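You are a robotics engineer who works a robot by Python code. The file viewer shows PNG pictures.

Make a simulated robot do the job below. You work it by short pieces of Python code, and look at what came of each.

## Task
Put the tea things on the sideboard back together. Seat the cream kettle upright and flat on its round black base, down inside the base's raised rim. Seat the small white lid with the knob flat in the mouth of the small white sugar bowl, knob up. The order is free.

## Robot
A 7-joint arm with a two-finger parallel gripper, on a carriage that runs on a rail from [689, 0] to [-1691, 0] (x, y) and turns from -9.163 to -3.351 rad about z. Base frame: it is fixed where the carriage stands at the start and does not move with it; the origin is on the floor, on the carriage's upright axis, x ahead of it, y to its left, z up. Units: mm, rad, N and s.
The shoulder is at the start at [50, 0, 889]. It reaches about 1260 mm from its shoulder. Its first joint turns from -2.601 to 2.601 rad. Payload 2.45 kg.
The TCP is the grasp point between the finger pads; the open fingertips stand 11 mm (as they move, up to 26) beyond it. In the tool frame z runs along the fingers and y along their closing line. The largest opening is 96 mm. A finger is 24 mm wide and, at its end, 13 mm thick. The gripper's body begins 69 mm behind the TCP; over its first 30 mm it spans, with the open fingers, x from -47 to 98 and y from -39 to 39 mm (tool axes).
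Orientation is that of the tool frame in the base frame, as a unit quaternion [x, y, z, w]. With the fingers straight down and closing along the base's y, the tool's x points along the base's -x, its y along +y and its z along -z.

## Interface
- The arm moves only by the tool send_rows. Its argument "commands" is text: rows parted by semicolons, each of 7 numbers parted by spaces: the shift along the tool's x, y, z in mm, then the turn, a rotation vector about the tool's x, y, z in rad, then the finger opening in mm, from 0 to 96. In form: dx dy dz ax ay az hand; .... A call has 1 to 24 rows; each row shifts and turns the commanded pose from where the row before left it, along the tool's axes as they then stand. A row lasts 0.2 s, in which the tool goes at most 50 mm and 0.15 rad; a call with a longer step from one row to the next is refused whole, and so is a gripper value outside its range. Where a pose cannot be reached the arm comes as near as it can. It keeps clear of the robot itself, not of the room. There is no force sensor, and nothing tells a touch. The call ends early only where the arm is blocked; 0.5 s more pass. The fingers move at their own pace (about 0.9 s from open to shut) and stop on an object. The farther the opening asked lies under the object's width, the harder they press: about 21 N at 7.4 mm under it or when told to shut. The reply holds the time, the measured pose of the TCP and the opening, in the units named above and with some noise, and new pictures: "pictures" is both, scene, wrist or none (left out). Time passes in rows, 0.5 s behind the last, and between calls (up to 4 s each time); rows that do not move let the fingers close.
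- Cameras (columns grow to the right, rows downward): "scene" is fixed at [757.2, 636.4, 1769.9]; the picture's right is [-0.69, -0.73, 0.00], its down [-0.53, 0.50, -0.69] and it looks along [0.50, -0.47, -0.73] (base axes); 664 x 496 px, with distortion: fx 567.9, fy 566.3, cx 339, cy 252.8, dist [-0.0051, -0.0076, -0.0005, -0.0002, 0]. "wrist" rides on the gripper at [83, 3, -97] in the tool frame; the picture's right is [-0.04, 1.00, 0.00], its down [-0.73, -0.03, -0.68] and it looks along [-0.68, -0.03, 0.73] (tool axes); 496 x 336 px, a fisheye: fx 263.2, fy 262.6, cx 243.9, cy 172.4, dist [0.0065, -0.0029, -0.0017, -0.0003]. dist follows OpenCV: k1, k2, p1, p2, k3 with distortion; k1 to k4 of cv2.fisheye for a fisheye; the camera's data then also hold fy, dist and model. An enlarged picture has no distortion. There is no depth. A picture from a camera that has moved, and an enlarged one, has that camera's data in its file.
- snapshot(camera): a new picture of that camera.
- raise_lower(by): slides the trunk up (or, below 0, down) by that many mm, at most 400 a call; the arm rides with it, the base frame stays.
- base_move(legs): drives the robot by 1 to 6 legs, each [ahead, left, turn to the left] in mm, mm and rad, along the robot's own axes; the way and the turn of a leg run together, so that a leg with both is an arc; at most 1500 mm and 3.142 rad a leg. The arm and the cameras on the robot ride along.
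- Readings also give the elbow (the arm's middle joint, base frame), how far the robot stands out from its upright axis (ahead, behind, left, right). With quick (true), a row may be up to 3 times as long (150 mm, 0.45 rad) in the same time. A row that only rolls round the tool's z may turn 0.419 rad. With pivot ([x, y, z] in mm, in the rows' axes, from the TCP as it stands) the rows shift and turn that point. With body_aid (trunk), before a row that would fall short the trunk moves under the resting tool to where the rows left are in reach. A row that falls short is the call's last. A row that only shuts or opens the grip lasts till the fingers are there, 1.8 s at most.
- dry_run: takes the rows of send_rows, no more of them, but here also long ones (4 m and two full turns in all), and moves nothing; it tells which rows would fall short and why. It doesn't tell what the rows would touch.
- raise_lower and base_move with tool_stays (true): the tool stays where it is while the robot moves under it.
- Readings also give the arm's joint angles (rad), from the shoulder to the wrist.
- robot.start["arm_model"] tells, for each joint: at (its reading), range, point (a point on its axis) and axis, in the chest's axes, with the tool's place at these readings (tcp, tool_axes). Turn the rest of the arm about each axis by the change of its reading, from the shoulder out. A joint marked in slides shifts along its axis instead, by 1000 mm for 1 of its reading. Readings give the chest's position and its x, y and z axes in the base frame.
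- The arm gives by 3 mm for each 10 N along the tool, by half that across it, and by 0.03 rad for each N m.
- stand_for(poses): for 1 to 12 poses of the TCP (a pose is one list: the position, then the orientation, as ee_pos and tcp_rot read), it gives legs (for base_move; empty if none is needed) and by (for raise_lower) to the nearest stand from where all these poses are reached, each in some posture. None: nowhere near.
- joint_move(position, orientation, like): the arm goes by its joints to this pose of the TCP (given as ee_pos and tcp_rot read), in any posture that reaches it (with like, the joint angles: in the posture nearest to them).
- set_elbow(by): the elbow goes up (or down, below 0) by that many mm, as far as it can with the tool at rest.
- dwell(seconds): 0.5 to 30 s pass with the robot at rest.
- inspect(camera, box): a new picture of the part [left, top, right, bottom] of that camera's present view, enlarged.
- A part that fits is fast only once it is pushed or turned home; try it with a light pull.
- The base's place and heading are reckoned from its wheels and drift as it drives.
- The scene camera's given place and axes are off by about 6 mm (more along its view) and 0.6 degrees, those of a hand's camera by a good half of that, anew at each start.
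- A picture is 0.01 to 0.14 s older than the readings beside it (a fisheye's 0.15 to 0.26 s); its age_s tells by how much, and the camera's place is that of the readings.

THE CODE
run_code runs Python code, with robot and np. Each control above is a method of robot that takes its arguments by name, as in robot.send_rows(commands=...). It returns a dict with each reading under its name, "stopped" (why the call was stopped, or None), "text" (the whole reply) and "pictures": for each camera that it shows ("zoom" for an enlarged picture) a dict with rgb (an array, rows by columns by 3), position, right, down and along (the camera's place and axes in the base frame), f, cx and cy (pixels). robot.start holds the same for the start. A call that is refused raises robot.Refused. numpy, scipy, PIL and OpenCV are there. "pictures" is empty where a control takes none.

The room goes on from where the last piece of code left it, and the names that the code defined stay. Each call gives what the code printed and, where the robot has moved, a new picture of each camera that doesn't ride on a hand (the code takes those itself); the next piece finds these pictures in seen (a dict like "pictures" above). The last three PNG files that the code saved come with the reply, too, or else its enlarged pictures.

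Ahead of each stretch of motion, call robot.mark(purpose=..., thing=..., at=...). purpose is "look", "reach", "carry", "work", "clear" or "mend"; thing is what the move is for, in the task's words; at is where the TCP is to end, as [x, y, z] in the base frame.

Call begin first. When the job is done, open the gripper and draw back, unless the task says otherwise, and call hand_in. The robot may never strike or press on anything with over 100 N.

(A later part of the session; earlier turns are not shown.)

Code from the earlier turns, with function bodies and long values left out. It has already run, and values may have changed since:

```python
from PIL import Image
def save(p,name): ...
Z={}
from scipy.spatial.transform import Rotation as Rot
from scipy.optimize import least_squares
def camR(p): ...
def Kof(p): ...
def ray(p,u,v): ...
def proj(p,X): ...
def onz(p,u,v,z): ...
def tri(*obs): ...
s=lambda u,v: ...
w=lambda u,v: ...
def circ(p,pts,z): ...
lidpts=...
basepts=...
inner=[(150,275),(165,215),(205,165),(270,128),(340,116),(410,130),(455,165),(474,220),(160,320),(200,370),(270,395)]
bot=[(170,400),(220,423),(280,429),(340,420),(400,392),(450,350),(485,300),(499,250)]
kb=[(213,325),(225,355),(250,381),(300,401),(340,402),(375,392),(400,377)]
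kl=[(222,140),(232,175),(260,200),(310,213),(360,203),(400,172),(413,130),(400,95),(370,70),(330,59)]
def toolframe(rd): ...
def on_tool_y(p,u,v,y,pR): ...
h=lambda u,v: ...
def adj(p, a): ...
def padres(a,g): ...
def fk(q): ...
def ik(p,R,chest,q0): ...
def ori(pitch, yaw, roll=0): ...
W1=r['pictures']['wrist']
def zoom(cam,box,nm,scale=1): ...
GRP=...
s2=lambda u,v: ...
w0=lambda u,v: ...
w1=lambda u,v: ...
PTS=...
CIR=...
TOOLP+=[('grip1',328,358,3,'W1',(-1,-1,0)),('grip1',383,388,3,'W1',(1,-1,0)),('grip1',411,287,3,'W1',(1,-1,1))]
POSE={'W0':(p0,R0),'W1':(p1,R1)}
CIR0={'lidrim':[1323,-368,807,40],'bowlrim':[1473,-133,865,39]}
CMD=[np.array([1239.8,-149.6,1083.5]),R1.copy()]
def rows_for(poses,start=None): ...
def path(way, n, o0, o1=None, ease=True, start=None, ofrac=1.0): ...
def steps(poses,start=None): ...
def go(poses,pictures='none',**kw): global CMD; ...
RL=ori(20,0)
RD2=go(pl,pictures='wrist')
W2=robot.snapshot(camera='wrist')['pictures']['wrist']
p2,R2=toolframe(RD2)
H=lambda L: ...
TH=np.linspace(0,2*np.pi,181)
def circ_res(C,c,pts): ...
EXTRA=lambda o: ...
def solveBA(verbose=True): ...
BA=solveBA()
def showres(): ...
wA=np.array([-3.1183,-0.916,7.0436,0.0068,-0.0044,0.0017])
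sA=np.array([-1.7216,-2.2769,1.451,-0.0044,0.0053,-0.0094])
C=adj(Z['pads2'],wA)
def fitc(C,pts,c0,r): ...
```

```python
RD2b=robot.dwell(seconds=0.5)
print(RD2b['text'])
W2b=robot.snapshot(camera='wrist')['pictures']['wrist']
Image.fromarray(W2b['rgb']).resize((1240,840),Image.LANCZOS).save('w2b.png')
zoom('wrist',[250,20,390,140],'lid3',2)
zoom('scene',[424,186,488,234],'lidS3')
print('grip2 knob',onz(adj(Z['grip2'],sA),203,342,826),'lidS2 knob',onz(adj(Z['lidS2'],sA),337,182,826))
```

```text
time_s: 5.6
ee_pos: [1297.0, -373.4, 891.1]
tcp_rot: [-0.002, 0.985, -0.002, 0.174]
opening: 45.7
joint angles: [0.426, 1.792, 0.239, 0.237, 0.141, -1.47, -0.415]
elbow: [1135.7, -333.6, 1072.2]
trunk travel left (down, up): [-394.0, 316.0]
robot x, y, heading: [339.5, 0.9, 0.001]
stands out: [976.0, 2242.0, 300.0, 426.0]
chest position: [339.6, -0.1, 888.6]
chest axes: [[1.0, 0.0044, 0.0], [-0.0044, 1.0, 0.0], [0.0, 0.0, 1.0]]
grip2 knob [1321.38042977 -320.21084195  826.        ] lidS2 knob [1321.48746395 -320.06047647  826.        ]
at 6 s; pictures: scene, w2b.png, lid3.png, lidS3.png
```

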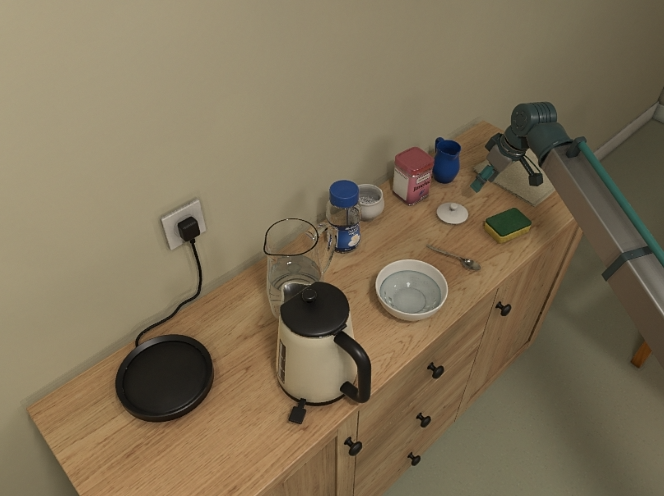

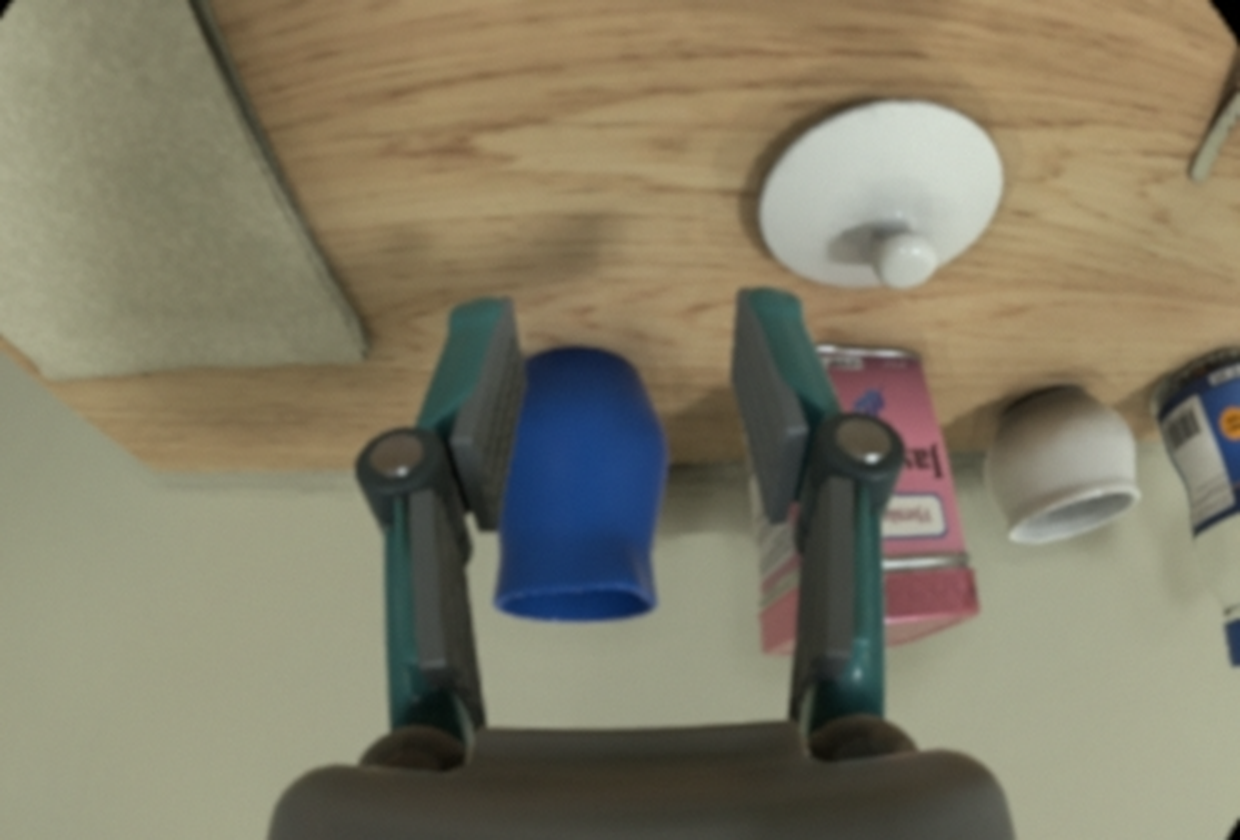

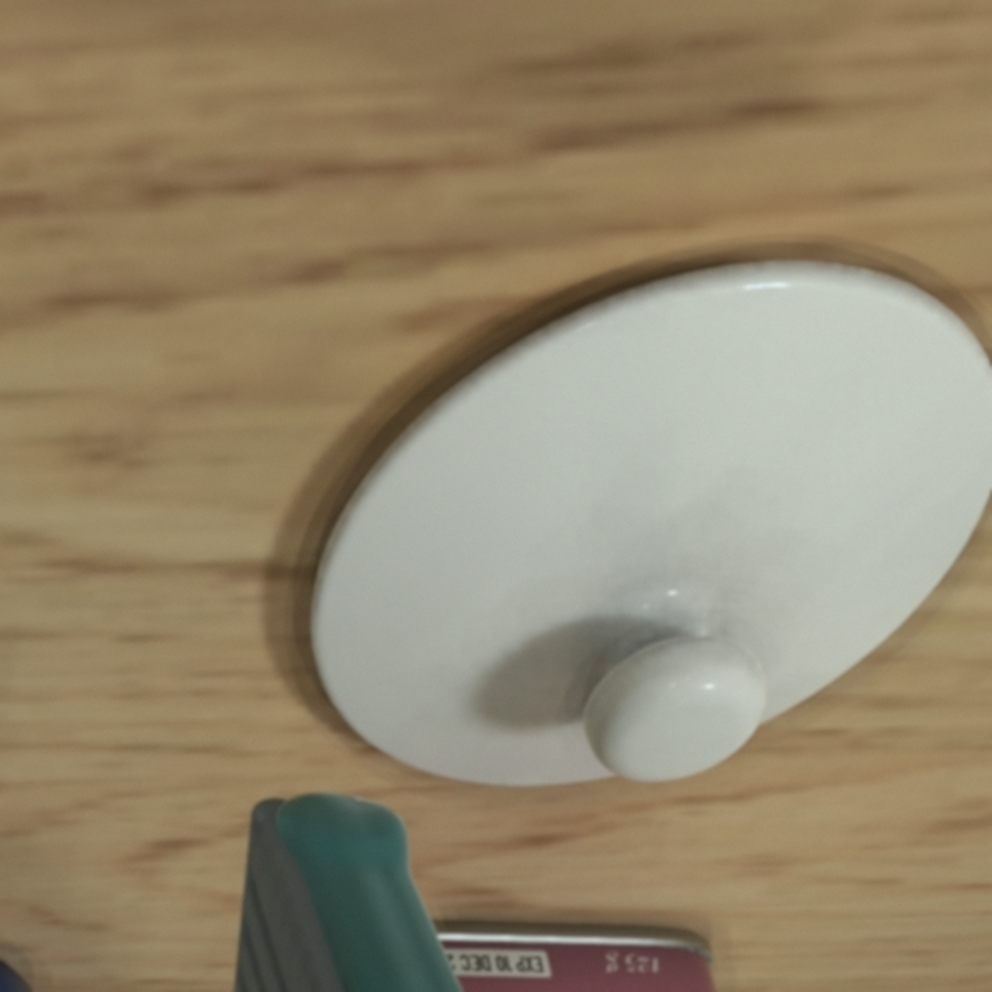

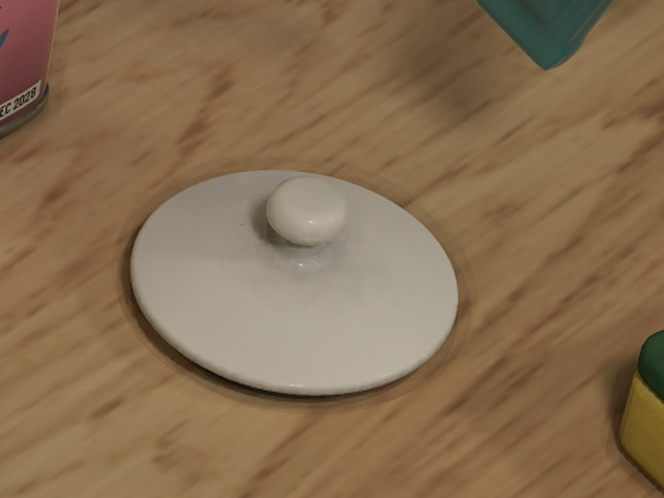

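```python
ptsS3=[(130,266),(150,209),(200,179),(265,170),(380,196),(433,241),(458,297),(440,349),(383,385),(311,395),(230,376),(164,332)]
ptsW3=H([(312,625),(335,530),(400,440),(500,357),(620,295),(720,268),(800,261),(900,282),(970,335),(985,505),(930,595),(850,670),(530,785),(440,776),(370,743),(328,690)])
print('scene',circ(adj(Z['lidS3'],sA),ptsS3,802),circ(adj(Z['lidS3'],sA),ptsS3,805))
print('wrist',fitc(adj(Z['lid3'],wA),ptsW3,[1322,-295,803],40.1))
print('knob',tri((adj(Z['lidS3'],sA),307,211),(adj(Z['lid3'],wA),*h(676,708))))
print(Z['lid3']['age_s'],Z['lidS3']['age_s'])
POSE['W2b']=toolframe(RD2b); Z['W2b']=W2b
for k in('lid2','lidS2'): GRP.pop(k)
GRP.update({'lid3':'W2b','lidS3':'S','W2b':'W2b'})
PTS['knobB']=[('lidS3',307,211,2),('lid3',*h(676,708),2)]
CIR['lidrimB']=[('lidS3',ptsS3,2),('lid3',ptsW3,2)]
CIR['bowlrim'][2]=('bowl2',CIR['bowlrim'][2][1],5)
PTS['napkin1']=[w1(203,345),('W2b',*w1(364,357)[1:3],0.8),s2(947,341)[:3]+(1.5,)]
BA['scene']=sA;BA['wrist']=wA;BA['lidrimB']=np.array([1322,-295,803,40.]);BA['lidrim']=np.array([1322,-375,803,40.]);BA['bowlrim']=np.array([1474,-140,858,39.6])
BA=solveBA(); showres()
```

```text
scene (array([1322.9, -295.1,   39.7]), np.float64(1.1)) (array([1321.1, -292.2,   39.6]), np.float64(1.1))
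wrist (array([1325.8, -292.5,  804.4]), array([-0.5,  0.5,  0.1,  0.2,  0.9,  0.9,  1.2, -0.5, -2.3,  0.1,  1.3,  1.6,  0.1,  0.3, -0.1, -1.4]))
knob (array([1322.8, -293. ,  827.6]), [1.6, 1.6])
0.238 0.106
scene [-0.0471 -1.4836 12.1757 -0.0014  0.006  -0.0108] +- [4.213 3.622 5.547 0.003 0.003 0.003]
wrist [-3.295  -1.0104  6.1959  0.0046 -0.0032 -0.    ] +- [0.453 0.729 1.324 0.003 0.003 0.003]
odo [ 4.5641 -1.4843 -0.0003] +- [2.397 2.82  0.002]
pad [11.6 42.8 48.4 10.7] +- [0.3 0.6 0.4 0.7]
knob [1321.4 -372.   829.4] +- [1.5 1.  1.4]
spoon [1294.5 -167.9  800.5] +- [1.6 1.2 1.7]
cfr [1110.4 -685.9  802.7] +- [ 5.1 12.4  8.8]
cbr [1508.7 -667.5  817.8] +- [17.9 28.  19.8]
kknob [1232.6  248.6 1017.6] +- [2.3 2.4 2.2]
k1 [1099.5 -261.6  658.3] +- [2.6 2.8 4.8]
k2 [1098.4   -3.7  659.9] +- [2.4 2.1 3.8]
k3 [1097.6  254.7  656.6] +- [2.8 2.6 3.8]
k4 [1097.8   -5.   422.6] +- [3.  2.6 5.8]
k5 [1097.3   -5.1  186.6] +- [3.7 3.3 8.3]
plug [1524.   298.7  995.9] +- [2.9 2.9 2.5]
napkin2 [1199.3 -456.2  822.9] +- [2.1 5.9 6.4]
knobB [1322.5 -293.8  829.4] +- [1.4 0.9 1.4]
napkin1 [1402.  -482.1  802.7] +- [3.4 2.4 2.9]
lidrim [1321.5 -372.   807.2   39.5] +- [1.5 1.  1.5 0.2]
bowlrim [1472.9 -140.2  861.5   39.3] +- [1.8 1.2 1.6 0.3]
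lidrimB [1322.6 -294.   807.3   39.4] +- [1.4 0.8 1.4 0.2]
rms 0.58 max 2.3
knob [('lid', [0.3, -0.0]), ('ws', [-0.1, -0.2]), ('lid1', [0.4, 0.4])]
spoon [('sugar', [0.5, -0.5]), ('ws', [-0.4, -0.5]), ('W1', [0.2, 0.8]), ('W2', [0.2, -0.4])]
cfr [('S0', [-0.2, 0.3]), ('W0', [-0.3, 0.1])]
cbr [('S0', [0.1, -0.1]), ('W1', [0.1, -0.0])]
kknob [('kettle', [0.0, 0.1]), ('wk', [-0.0, 0.1])]
k1 [('S0', [0.1, 0.3]), ('W0', [-0.1, 0.3])]
k2 [('S0', [0.1, 0.1]), ('W0', [-0.0, 0.1])]
k3 [('S0', [-0.0, -0.0]), ('W0', [0.0, -0.0])]
k4 [('S0', [0.1, 0.2]), ('W0', [-0.0, 0.2])]
k5 [('S0', [0.1, 0.1]), ('W0', [-0.0, 0.2])]
plug [('S0', [-0.0, -0.5]), ('W0', [1.0, 0.1]), ('W1', [-0.4, -0.5])]
napkin2 [('S0', [-0.1, 0.1]), ('W1', [-0.1, -0.0])]
knobB [('lidS3', [0.1, 0.0]), ('lid3', [-0.3, 0.0])]
napkin1 [('W1', [-0.3, 0.1]), ('W2b', [0.2, -0.2]), ('S0', [-0.2, -2.4])]
lidrim lid [-1.9  0.7  0.9 -0.3  4.2 -0.9 -0.7  0.3  1.7  2.5  2.6 -0.2]
lidrim lid1 [-0.5 -0.3 -0.1 -0.8 -0.4  0.  -0.8 -0.8  0.6  1.3 -0.  -1.4  0.8  0.8]
bowlrim bowl [-1.6 -0.3  0.4  0.   0.2 -1.5  0.2 -0.5 -1.4 -0.5 -1.2]
bowlrim bowl1 [-1.2  0.8 -0.3  1.1  1.5  1.9  1.4  0.4 -1.  -3.   0.3  2.8  4.4  3.8  0.9 -2.3]
bowlrim bowl2 [-2.4 -0.8  1.1  1.9  1.1 -0.1 -1.8 -3.6]
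lidrimB lidS3 [-2.   2.2  2.  -0.   0.2 -3.  -0.8  1.1  1.7  2.  -1.  -3.8]
lidrimB lid3 [-0.7  0.3 -0.1  0.1  0.9  0.8  1.1 -0.7 -2.6 -0.3  1.   1.4  0.2  0.4 -0.1 -1.5]
at 6 s; pictures: none, as the robot has not moved
```

```python
knob=BA['knobB']; G=knob-RL[:,2]*18
robot.mark(purpose='reach',thing='small white lid with the knob',at=G.round().tolist())
pl=path([(G-RL[:,2]*38+[0,-18,0],RL),(G-RL[:,2]*22+[0,-0.5,0],RL)],5,46,46)
print(G,steps(pl))
RD3=go(pl)
p3,R3=toolframe(RD3)
zoom('wrist',[180,45,320,185],'lid4',2)
C=adj(Z['lid4'],BA['wrist'])
print('predicted knob px(2x)',proj(C,knob)*2)
```

```text
[1316.38906262 -293.79851584  846.33990096] [26.71  0.  ]
stopped None | pos [1307.3 -293.3  867. ] err [-1.6  1.  -0. ] rot err [-0.0046 -0.0006  0.0032] open 45.7 q [0.339, 1.772, 0.227, 0.225, 0.113, -1.438, -0.333] chest [339.6, -0.2, 888.7]
predicted knob px(2x) [[482.97846113 589.18654092]]
at 7 s; pictures: scene, lid4.png
```

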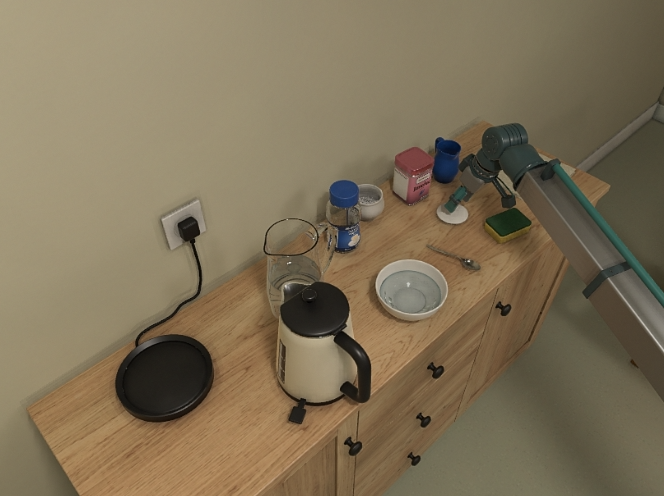

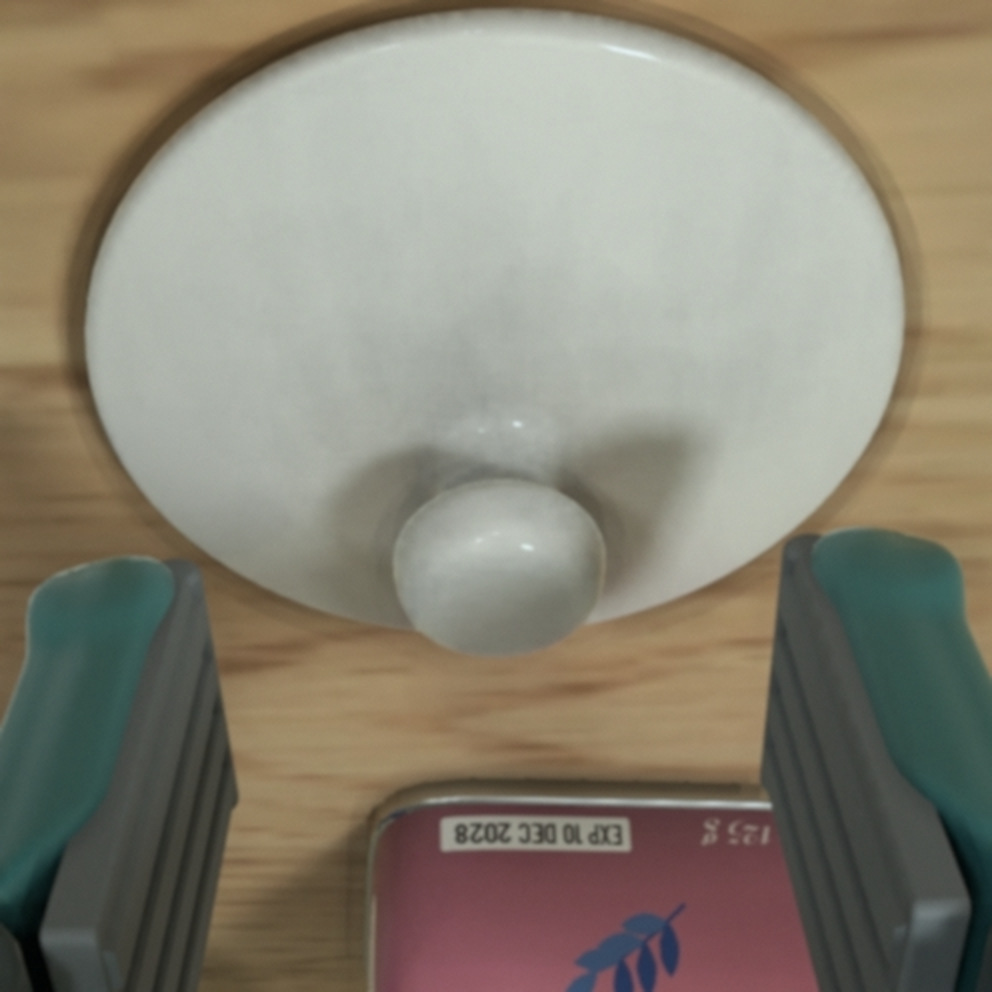

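```python
POSE['W3']=(p3,R3); GRP['lid4']='W3'
PTS['knobB'].append(('lid4',*h(500,566),1.5))
pts4=H([(86,335),(105,240),(165,150),(260,72),(370,26),(490,9),(620,22),(740,68),(840,150),(893,245),(904,325),(885,420),(820,515),(700,591),(620,620),(370,622),(270,592),(170,524),(110,435)])
CIR['lidrimB'].append(('lid4',pts4,2))
BA=solveBA()
print(Z['lid4']['position'],p3+R3@[83,3,-97])
C=BA['cams']['lid4']; print('knob dia',212/2/C['f']*((BA['knobB']-C['position'])@C['along']), 'minor',178/2/C['f']*((BA['knobB']-C['position'])@C['along']))
print('knob in tool',R3.T@(BA['knobB']-p3))
print('direct',fitc(adj(Z['lid4'],BA['wrist']),pts4,BA['lidrimB'][:3],BA['lidrimB'][3]))
```

```text
scene [ 0.6311 -2.4036  8.8988 -0.0035  0.0048 -0.0126] +- [4.18  3.661 5.329 0.003 0.003 0.003]
wrist [-3.5832 -0.635   6.1016  0.0074 -0.0011 -0.0013] +- [0.432 0.722 1.316 0.003 0.003 0.003]
odo [ 4.1896 -1.5543 -0.0004] +- [2.407 2.834 0.002]
pad [11.6 43.  48.4 10.8] +- [0.3 0.6 0.4 0.7]
knob [1321.5 -371.6  828. ] +- [1.4 1.  1.4]
spoon [1294.  -167.   799.5] +- [1.6 1.1 1.7]
cfr [1110.3 -685.3  802.1] +- [ 5.1 12.4  8.8]
cbr [1510.1 -667.5  815.5] +- [18.  28.1 20. ]
kknob [1231.8  249.9 1017.1] +- [2.3 2.4 2.2]
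k1 [1098.7 -261.2  657. ] +- [2.6 2.7 4.8]
k2 [1097.1   -2.8  658.7] +- [2.4 2.  3.8]
k3 [1095.7  256.2  655.4] +- [2.7 2.5 3.8]
k4 [1096.    -3.9  420.6] +- [3.  2.5 5.8]
k5 [1095.    -3.7  183.8] +- [3.7 3.2 8.2]
plug [1523.6  301.   995.1] +- [2.9 2.8 2.5]
napkin2 [1199.4 -456.6  821.3] +- [2.1 5.9 6.4]
knobB [1322.4 -293.1  828. ] +- [1.3 0.7 1.3]
napkin1 [1402.5 -481.8  801.3] +- [3.4 2.4 3. ]
lidrim [1321.6 -371.5  805.9   39.5] +- [1.4 0.9 1.4 0.2]
bowlrim [1472.9 -138.9  860.2   39.3] +- [1.8 1.1 1.5 0.3]
lidrimB [1322.5 -293.2  805.9   39.5] +- [1.3 0.7 1.4 0.2]
rms 0.59 max 2.4
[1195.2 -289.9  929.3] [1196.08067564 -290.3701323   929.6791653 ]
knob dia 19.474827191933965 minor 16.35150584983135
knob in tool [-0.83192379  0.36499405 41.83776973]
direct (array([1322.4, -292.3,  805. ]), array([-1.2, -1.1, -1.2,  1.2,  2.4,  2. ,  1.1, -0.4, -1.9, -2.3, -1.8,  0.8,  2.7,  1.1,  1.5, -0.5,  1.1,  0.5, -1.8]))
at 7 s; pictures: none, as the robot has not moved
```

```python
tgt=CMD[0]+R3@np.array([-0.8,0.4,23.3])
robot.mark(purpose='reach',thing='small white lid with the knob',at=tgt.round().tolist())
pl=path([(tgt,RL)],4,46,36)+[(tgt,RL,10)]
RD4=go(pl)
p4,R4=toolframe(RD4)
zoom('wrist',[165,60,335,230],'lid5',2)
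zoom('scene',[424,180,488,234],'lidS5')
```

```text
stopped None | pos [1317.2 -294.5  848.1] err [-0.4 -0.5  2.7] rot err [-0.0027 -0.0006  0.0036] open 19.7 q [0.337, 1.747, 0.229, 0.229, 0.115, -1.415, -0.333] chest [339.4, -0.1, 888.7]
at 9 s; pictures: scene, lid5.png, lidS5.png
```

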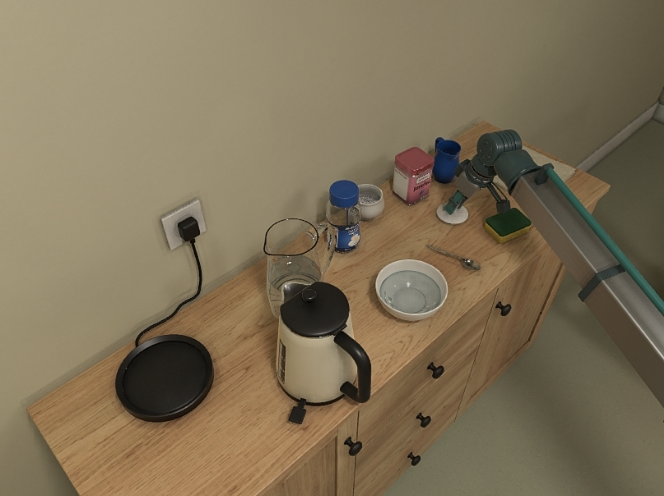

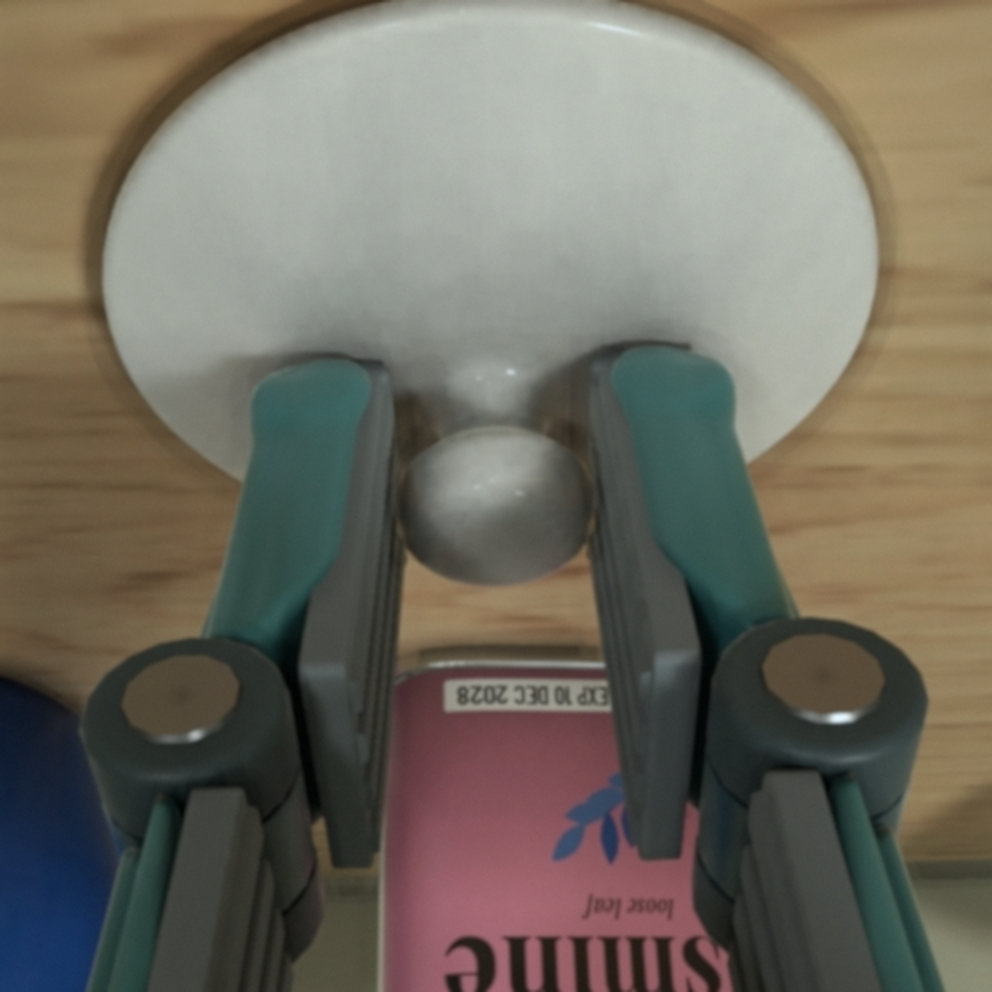

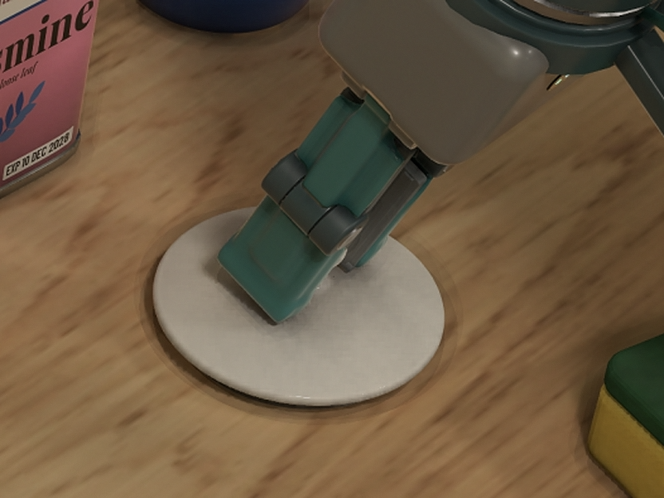

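```python
hov=np.array([1467.5,-140.5,924.])
robot.mark(purpose='carry',thing='small white lid with the knob, to the sugar bowl',at=[1467,-140,906])
pl=path([((1319,-288,875),RL),((1345,-215,918),RL),((1405,-155,932),RL),(hov,RL)],11,10,10)
print(steps(pl)); dr=robot.dry_run(commands=rows_for(pl))['text']; print(dr)
if 'every row' in dr:
    RD5=go(pl); p5,R5=toolframe(RD5)
    zoom('wrist',[150,5,350,205],'lid6',2)
    zoom('scene',[335,150,415,225],'lidS6')
```

```text
[33.486  0.   ]
every row is in reach
stopped None | pos [1467.8 -137.9  924.2] err [0.3 2.6 0.2] rot err [-0.0046 -0.0006  0.0032] open 19.7 q [0.141, 1.803, 0.29, 0.29, 0.047, -1.454, -0.138] chest [339.6, -0.1, 888.6]
at 12 s; pictures: scene, lid6.png, lidS6.png
```

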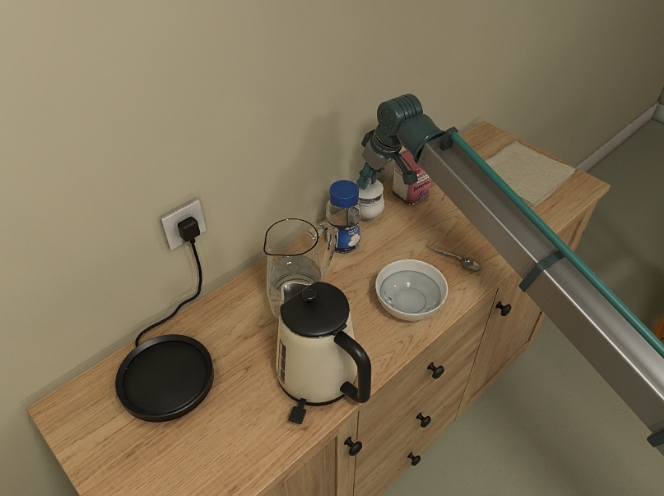

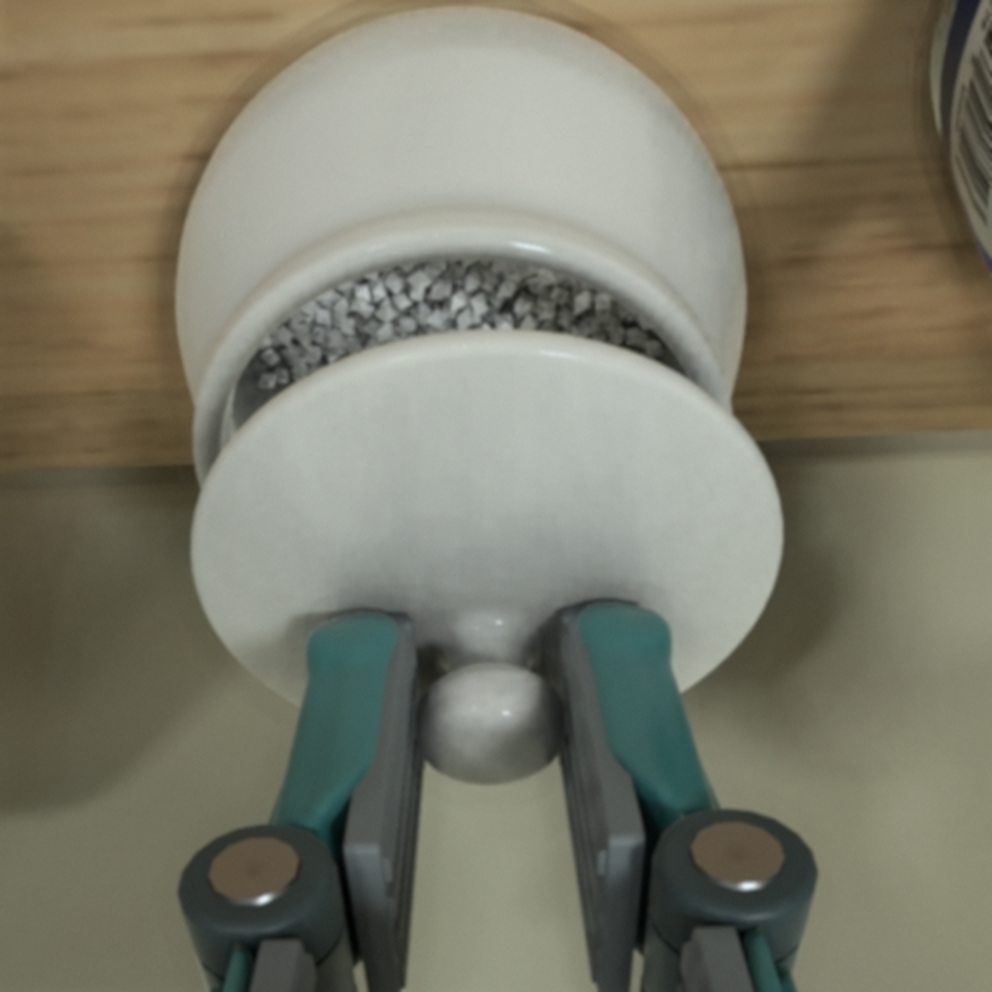

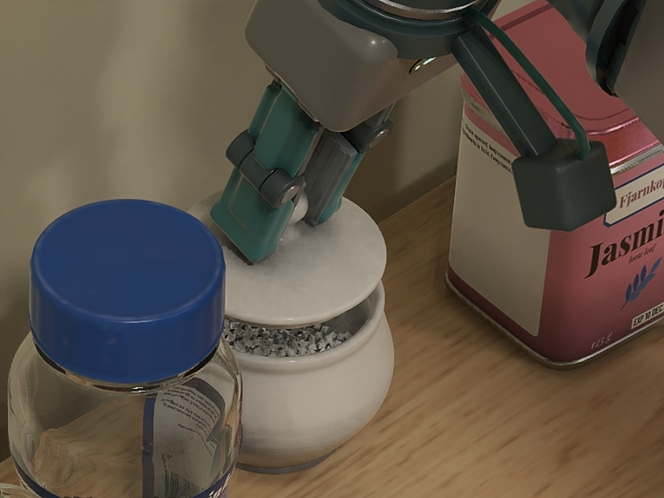

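```python
POSE['W5']=(p5,R5); GRP['lid6']='W5'; GRP['lidS6']='S'
lidW=H([(191,550),(205,485),(250,420),(320,370),(400,340),(490,330),(580,338),(670,370),(740,425),(775,485),(783,535),(768,600),(725,660),(690,688),(290,700),(240,660),(203,603)])
lidS=[(345,197),(372,220),(386,252),(378,285),(350,311),(300,326),(260,325),(228,316)]
bowlW=H([(193,450),(200,385),(235,315),(300,255),(380,218),(465,205),(550,213),(630,248),(695,310),(728,380)])
bowlS=[(385,305),(372,335),(340,358),(300,369),(260,371)]
CIR['lidheld']=[('lid6',lidW,1.5),('lidS6',lidS,1.5)]; CIR0['lidheld']=[1473,-137,882,39.5]
CIR['bowlrim']=CIR['bowlrim'][:3]+[('lid6',bowlW,2.5)]
E0=EXTRA
EXTRA=lambda o:list(E0(o))+[(o['lidheld'][3]-o['lidrimB'][3])/.2]
BA=solveBA()
for n in('lidheld','bowlrim'):
    for v,pts,sg in CIR[n]: print(n,v,circ_res(BA['cams'][v],BA[n],pts).round(1))
print('offset bowl-lid',(BA['bowlrim']-BA['lidheld']).round(1))
Cw=BA['cams']['lid6']
print('wrist only: lid',fitc(Cw,lidW,BA['lidheld'][:3],39.5),'bowl',fitc(Cw,bowlW,BA['bowlrim'][:3],39.3))
```

```text
scene [-1.6448 -3.6062 10.1764 -0.0025  0.0063 -0.007 ] +- [4.004 3.561 4.457 0.003 0.003 0.003]
wrist [-3.2548 -0.8984  5.9703  0.005  -0.0034  0.0017] +- [0.405 0.71  1.356 0.003 0.003 0.002]
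odo [ 4.9984 -0.8999 -0.0003] +- [2.318 2.707 0.002]
pad [11.6 42.9 48.4 10.7] +- [0.3 0.6 0.5 0.7]
knob [1321.3 -371.9  828.9] +- [1.4 0.9 1.3]
spoon [1294.8 -167.4  800.5] +- [1.5 1.  1.6]
cfr [1108.2 -682.   804. ] +- [ 5.  12.2  8.7]
cbr [1506.4 -665.4  818.8] +- [17.6 27.6 19.6]
kknob [1234.3  249.3 1018.3] +- [2.2 2.  2.1]
k1 [1100.  -260.8  657.1] +- [2.6 2.7 4.7]
k2 [1099.5   -2.4  659.1] +- [2.3 1.9 3.6]
k3 [1099.3  256.6  656.2] +- [2.5 2.2 3.6]
k4 [1099.1   -3.2  420.8] +- [2.8 2.4 5.6]
k5 [1098.7   -2.9  183.8] +- [3.4 3.  7.9]
plug [1526.   299.   996.9] +- [2.6 2.3 2.3]
napkin2 [1199.  -456.5  821.5] +- [2.1 5.9 6.4]
knobB [1322.6 -293.4  828.9] +- [1.3 0.7 1.3]
napkin1 [1401.6 -481.9  802.4] +- [3.3 2.3 2.9]
lidrim [1321.4 -371.8  806.8   39.5] +- [1.4 0.9 1.4 0.2]
bowlrim [1473.4 -140.2  861.7   39.3] +- [1.5 0.8 1.4 0.3]
lidrimB [1322.7 -293.5  806.9   39.5] +- [1.3 0.7 1.3 0.2]
lidheld [1472.7 -137.6  884.3   39.6] +- [1.6 0.8 1.4 0.3]
rms 0.6 max 2.3
lidheld lid6 [-0.2 -0.9 -0.5  0.2  0.7  0.1  0.1 -0.2 -1.  -1.2 -0.8  0.3  1.5  1.7  1.4  0.8 -0.1]
lidheld lidS6 [ 1.6 -0.  -0.4  0.9  2.6  2.8  2.2  0.7]
bowlrim bowl [-0.6  0.4  0.9  0.1 -0.1 -2.1 -0.7 -1.4 -2.2 -1.2 -1.7]
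bowlrim bowl1 [-1.3  0.5 -0.6  0.9  1.3  1.8  1.4  0.5 -0.9 -2.8  0.5  3.   4.7  4.1  1.1 -2.2]
bowlrim bowl2 [-2.8 -0.9  1.1  2.1  1.4  0.3 -1.2 -3.1]
bowlrim lid6 [ 0.9 -0.6 -0.8  0.1  1.3  1.9  2.6  1.1 -1.4 -2.3]
offset bowl-lid [  0.7  -2.6 -22.6  -0.4]
wrist only: lid (array([1472.2, -137.7,  884.9]), array([-0.5, -1. , -0.3,  0.5,  1.2,  0.6,  0.6,  0.2, -0.7, -1.1, -0.9, -0. ,  1.1,  1.3,  0.9,  0.3, -0.6])) bowl (array([1474.2, -140.4,  859.9]), array([ 1.9, -0.4, -1.4, -1.1, -0.1,  0.5,  1.6,  0.7, -0.8, -0.8]))
at 12 s; pictures: none, as the robot has not moved
```

```python
c=CMD[0]+[1.0,-2.6,0]
robot.mark(purpose='carry',thing='small white lid with the knob, into the sugar bowl',at=(c+[0,0,-20]).round().tolist())
pl=[(c+[0,0,-5],RL,10),(c+[0,0,-11],RL,10),(c+[0,0,-16],RL,10),(c+[0,0,-20],RL,10)]
RD6=go(pl); p6,R6=toolframe(RD6)
zoom('wrist',[150,5,350,205],'lid7',2)
zoom('scene',[340,165,404,225],'lidS7')
```

```text
stopped None | pos [1470.1 -142.8  906.1] err [1.6 0.3 2.1] rot err [-0.0027 -0.0006  0.0036] open 19.7 q [0.145, 1.784, 0.29, 0.29, 0.051, -1.436, -0.143] chest [339.6, -0.1, 888.7]
at 13 s; pictures: scene, lid7.png, lidS7.png
```

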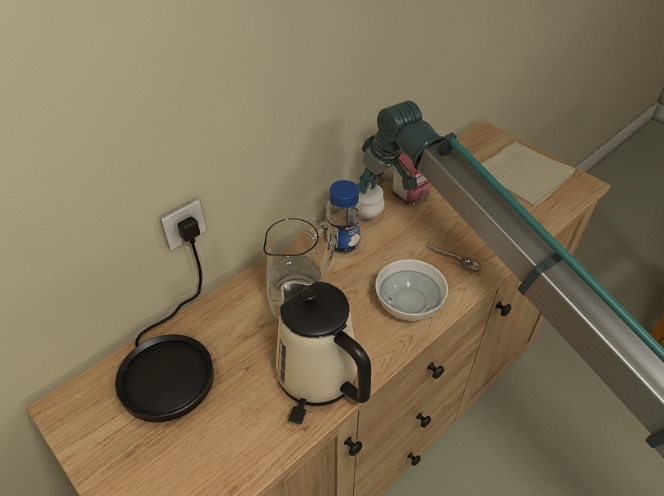

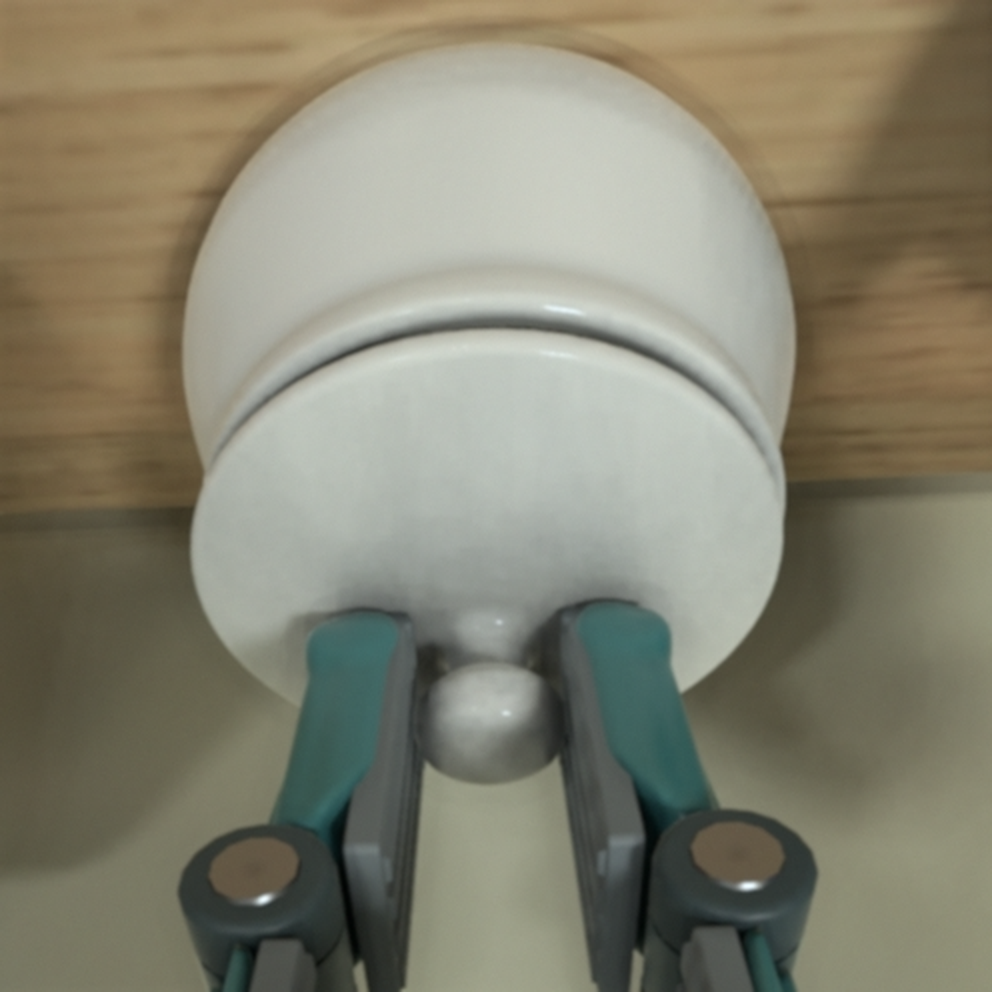

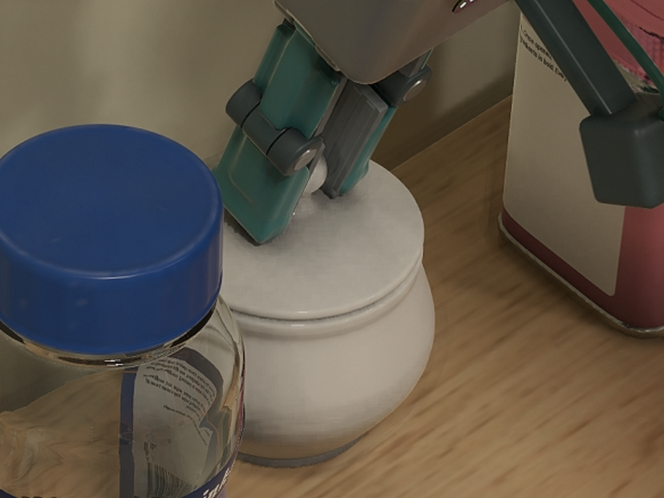

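```python
SC=lambda nm:adj(Z[nm],BA['scene'])
Ck,Cw,Ch,Cb=BA['cams']['kettle'],BA['cams']['wk'],BA['cams']['handle'],BA['cams']['base']
print('kettle bottom',circ(Ck,kb,800))
for z in (985,990,995): print('kettle lid',z,circ(Ck,kl,z))
for z in (815,820,825): print('base top',z,circ(Cb,basepts,z),'inner',circ(Cb,inner,z-8))
print('base bottom',circ(Cb,bot,800))
print('top root',tri((Ck,384,212),(Cw,278,273)),'bottom root',tri((Ck,398,350),(Cw,153,119)))
Image.fromarray(Z['wk']['rgb']).resize((992,992),Image.LANCZOS).save('wk2.png')
zoom('scene',[315,320,385,410],'handle2',2)
zoom('scene',[265,360,365,435],'kfoot',2)
```

```text
kettle bottom (array([1221.4,  247. ,   80.5]), np.float64(0.3))
kettle lid 985 (array([1227.1,  243.6,   60.4]), np.float64(1.1))
kettle lid 990 (array([1224.2,  246.1,   60.1]), np.float64(1.1))
kettle lid 995 (array([1221.2,  248.6,   59.7]), np.float64(1.1))
base top 815 (array([1404.9,  472.9,   90.8]), np.float64(1.2)) inner (array([1407.6,  473. ,   79.9]), np.float64(1.7))
base top 820 (array([1401.5,  473.7,   90.3]), np.float64(1.2)) inner (array([1404.2,  473.8,   79.5]), np.float64(1.7))
base top 825 (array([1398.2,  474.6,   89.8]), np.float64(1.2)) inner (array([1400.9,  474.6,   79. ]), np.float64(1.7))
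base bottom (array([1407.5,  475.1,   94.1]), np.float64(0.4))
top root (array([1160.2,  248.5,  972.7]), [0.7, 0.7]) bottom root (array([1144.3,  248.7,  829. ]), [0.7, 0.7])
at 13 s; pictures: wk2.png, handle2.png, kfoot.png
```

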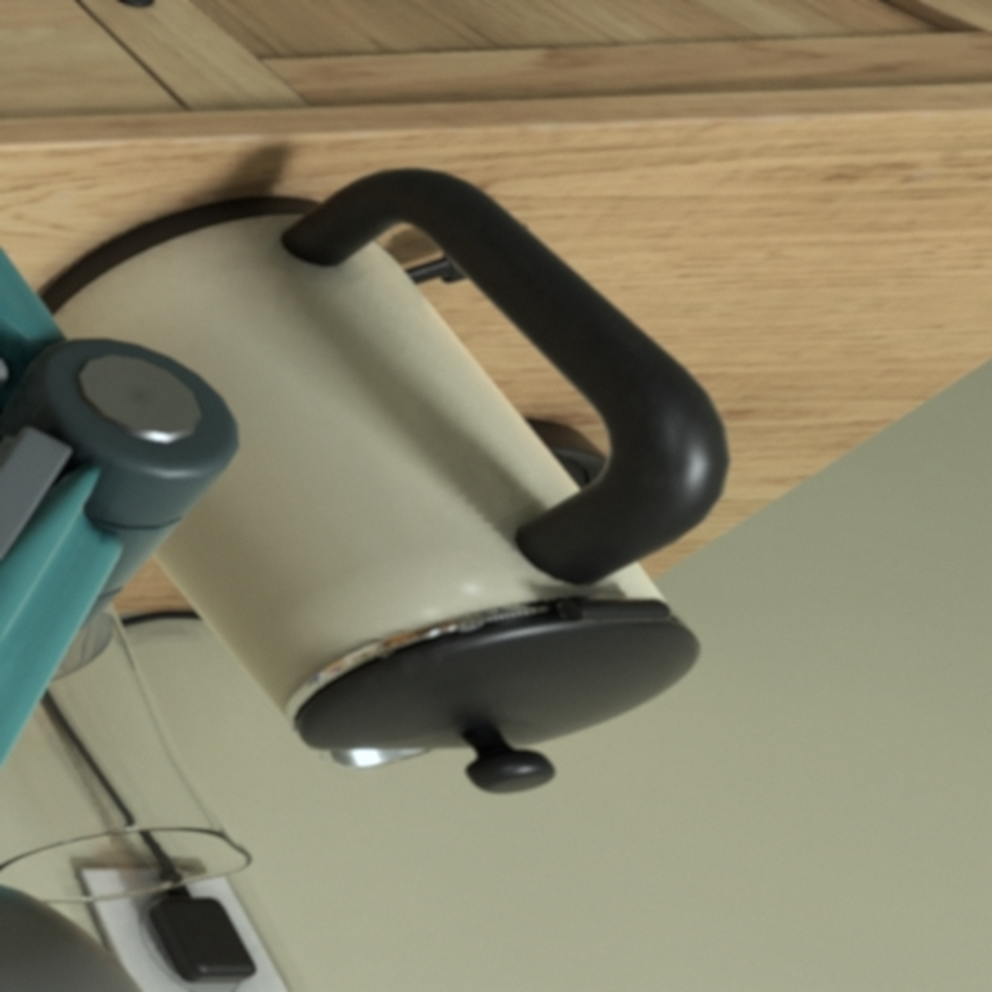

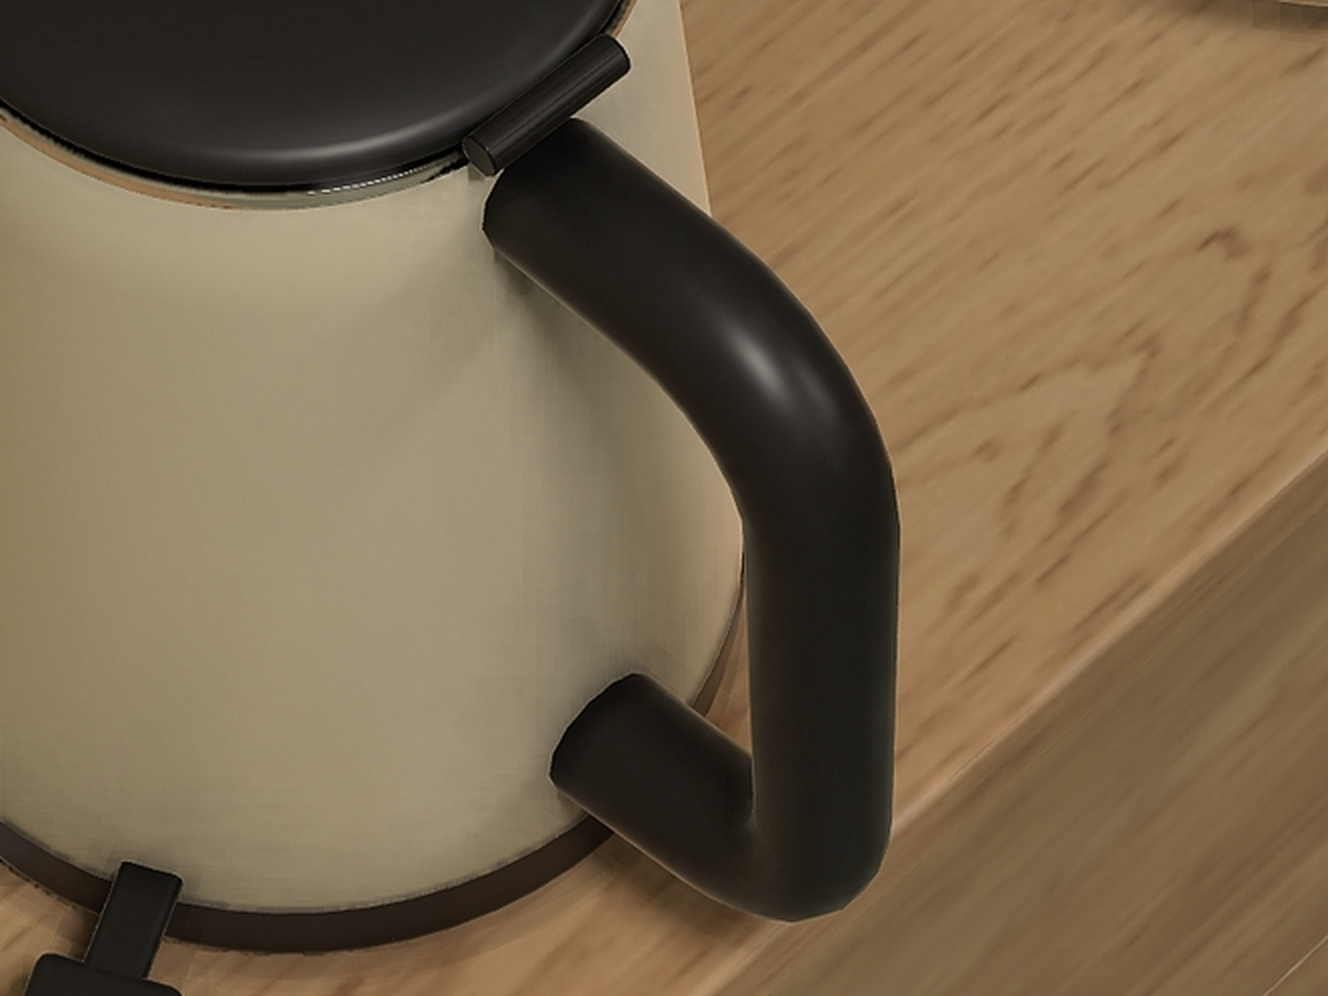

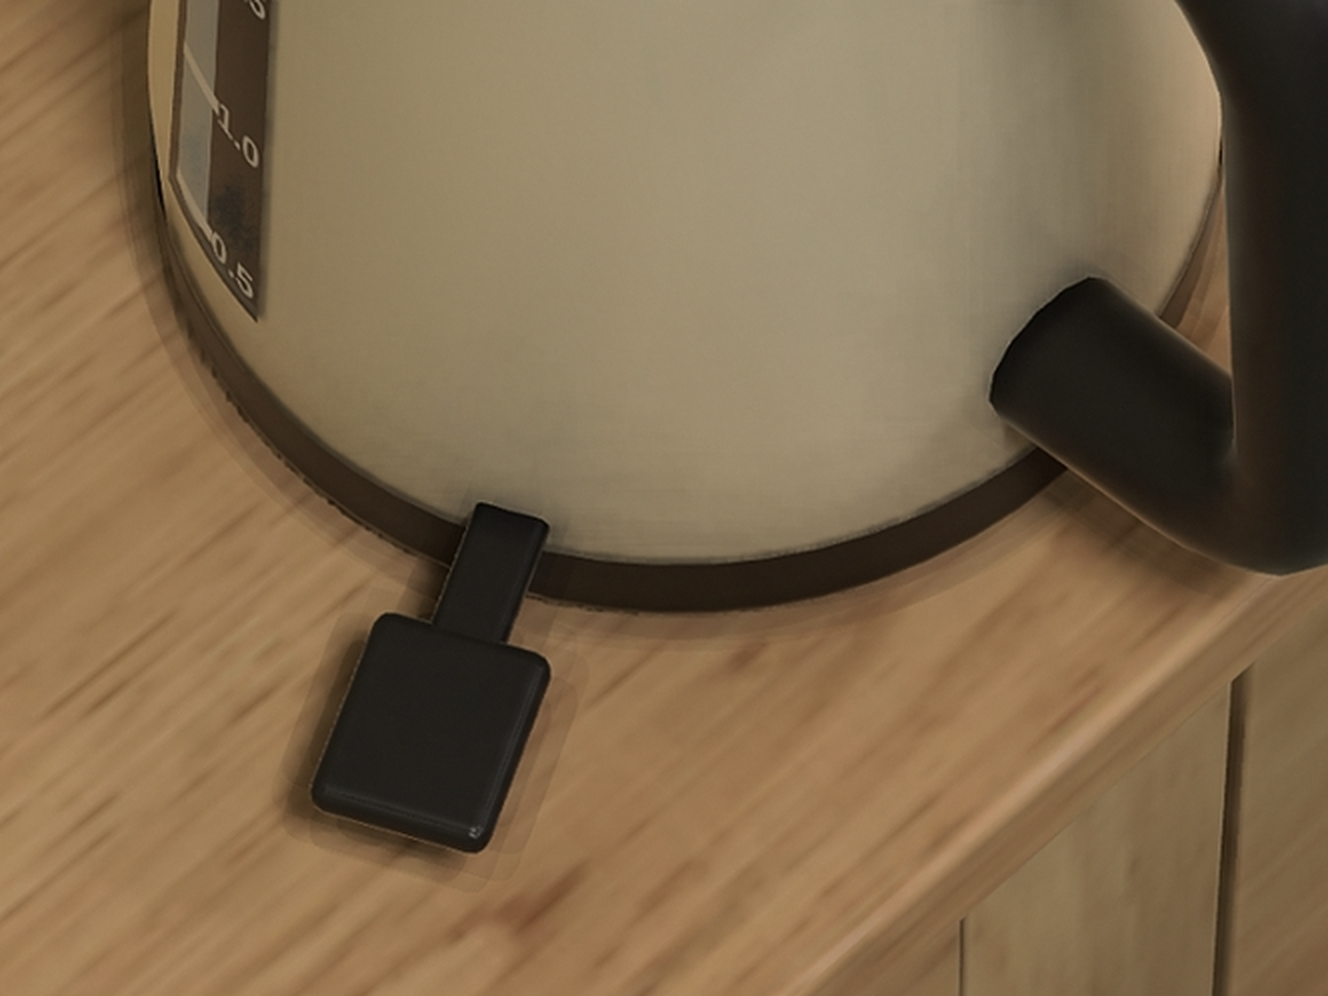

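```python
Ch2=SC('handle2')
def ony(C,u,v,y):
    o,d=ray(C,u,v); return o+d*(y-o[1])/d[1]
pairsS=[((493,248),(578,120)),((570,308),(660,175)),((650,372),(745,250)),((705,440),(830,345)),((735,495),(882,440)),((745,540),(899,540)),((750,680),(896,680)),((753,800),(892,820)),((555,785),(640,675)),((640,843),(720,740))]
for a,b in pairsS:
    m=h((a[0]+b[0])/2,(a[1]+b[1])/2); X=ony(Ch2,*m,248.5); 
    print('S',X.round(1),'w',round(np.hypot(a[0]-b[0],a[1]-b[1])/2/Ch2['f']*((X-Ch2['position'])@Ch2['along']),1))
pairsW=[((520,530),(590,583)),((560,503),(640,557)),((598,475),(690,528)),((610,445),(727,465)),((600,412),(700,385)),((550,360),(625,315)),((490,300),(550,252)),((440,245),(490,200)),((408,222),(420,168)),((375,238),(350,185)),((335,263),(290,232))]
for a,b in pairsW:
    m=h((a[0]+b[0])/2,(a[1]+b[1])/2); X=ony(Cw,*m,248.5); print('W',X.round(1))
print('hinge',ony(Ch2,*h(548,105),248.5).round(1))
Cf=SC('kfoot')
foot=H([(165,270),(215,380),(290,470),(380,540),(440,570),(560,603),(680,613),(800,600),(920,562),(1020,502),(1060,470)])
print('foot',circ(Cf,foot,800))
band=H([(245,395),(330,465),(420,515),(560,552),(680,565),(800,552),(920,515),(1020,457)])
for z in (806,810,814): print('band top',z,circ(Cf,band,z))
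for z in (815,820,825): print('lever root',z,onz(Cf,*h(512,510),z).round(1),'tip',onz(Cf,*h(395,825),z).round(1))
```

```text
S [1162.   248.5  972.3] w 23.4
S [1144.6  248.5  975.6] w 24.2
S [1126.8  248.5  976.6] w 23.1
S [1111.7  248.5  971.6] w 23.3
S [1102.5  248.5  961.8] w 23.4
S [1098.7  248.5  946.1] w 23.2
S [1096.3  248.5  908.5] w 22.6
S [1094.2  248.5  871.3] w 22.3
S [1145.1  248.5  831.5] w 23.3
S [1125.4  248.5  836.6] w 21.6
W [1162.5  248.5  974.5]
W [1144.   248.5  976. ]
W [1126.5  248.5  976.9]
W [1110.   248.5  970.9]
W [1100.4  248.5  955.9]
W [1098.3  248.5  931.1]
W [1097.1  248.5  902.3]
W [1095.   248.5  875.4]
W [1099.4  248.5  853.7]
W [1117.9  248.5  841.4]
W [1144.4  248.5  833.8]
hinge [1159.6  248.5  995.4]
foot (array([1220.5,  250.2,   78.4]), np.float64(0.3))
band top 806 (array([1227.4,  244.2,   83. ]), np.float64(0.5))
band top 810 (array([1225.5,  245.8,   82.7]), np.float64(0.5))
band top 814 (array([1223.6,  247.5,   82.3]), np.float64(0.5))
lever root 815 [1184.1  314.3  815. ] tip [1159.2  356.8  815. ]
lever root 820 [1181.9  316.   820. ] tip [1157.1  358.2  820. ]
lever root 825 [1179.7  317.6  825. ] tip [1155.   359.6  825. ]
at 13 s; pictures: none, as the robot has not moved
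```

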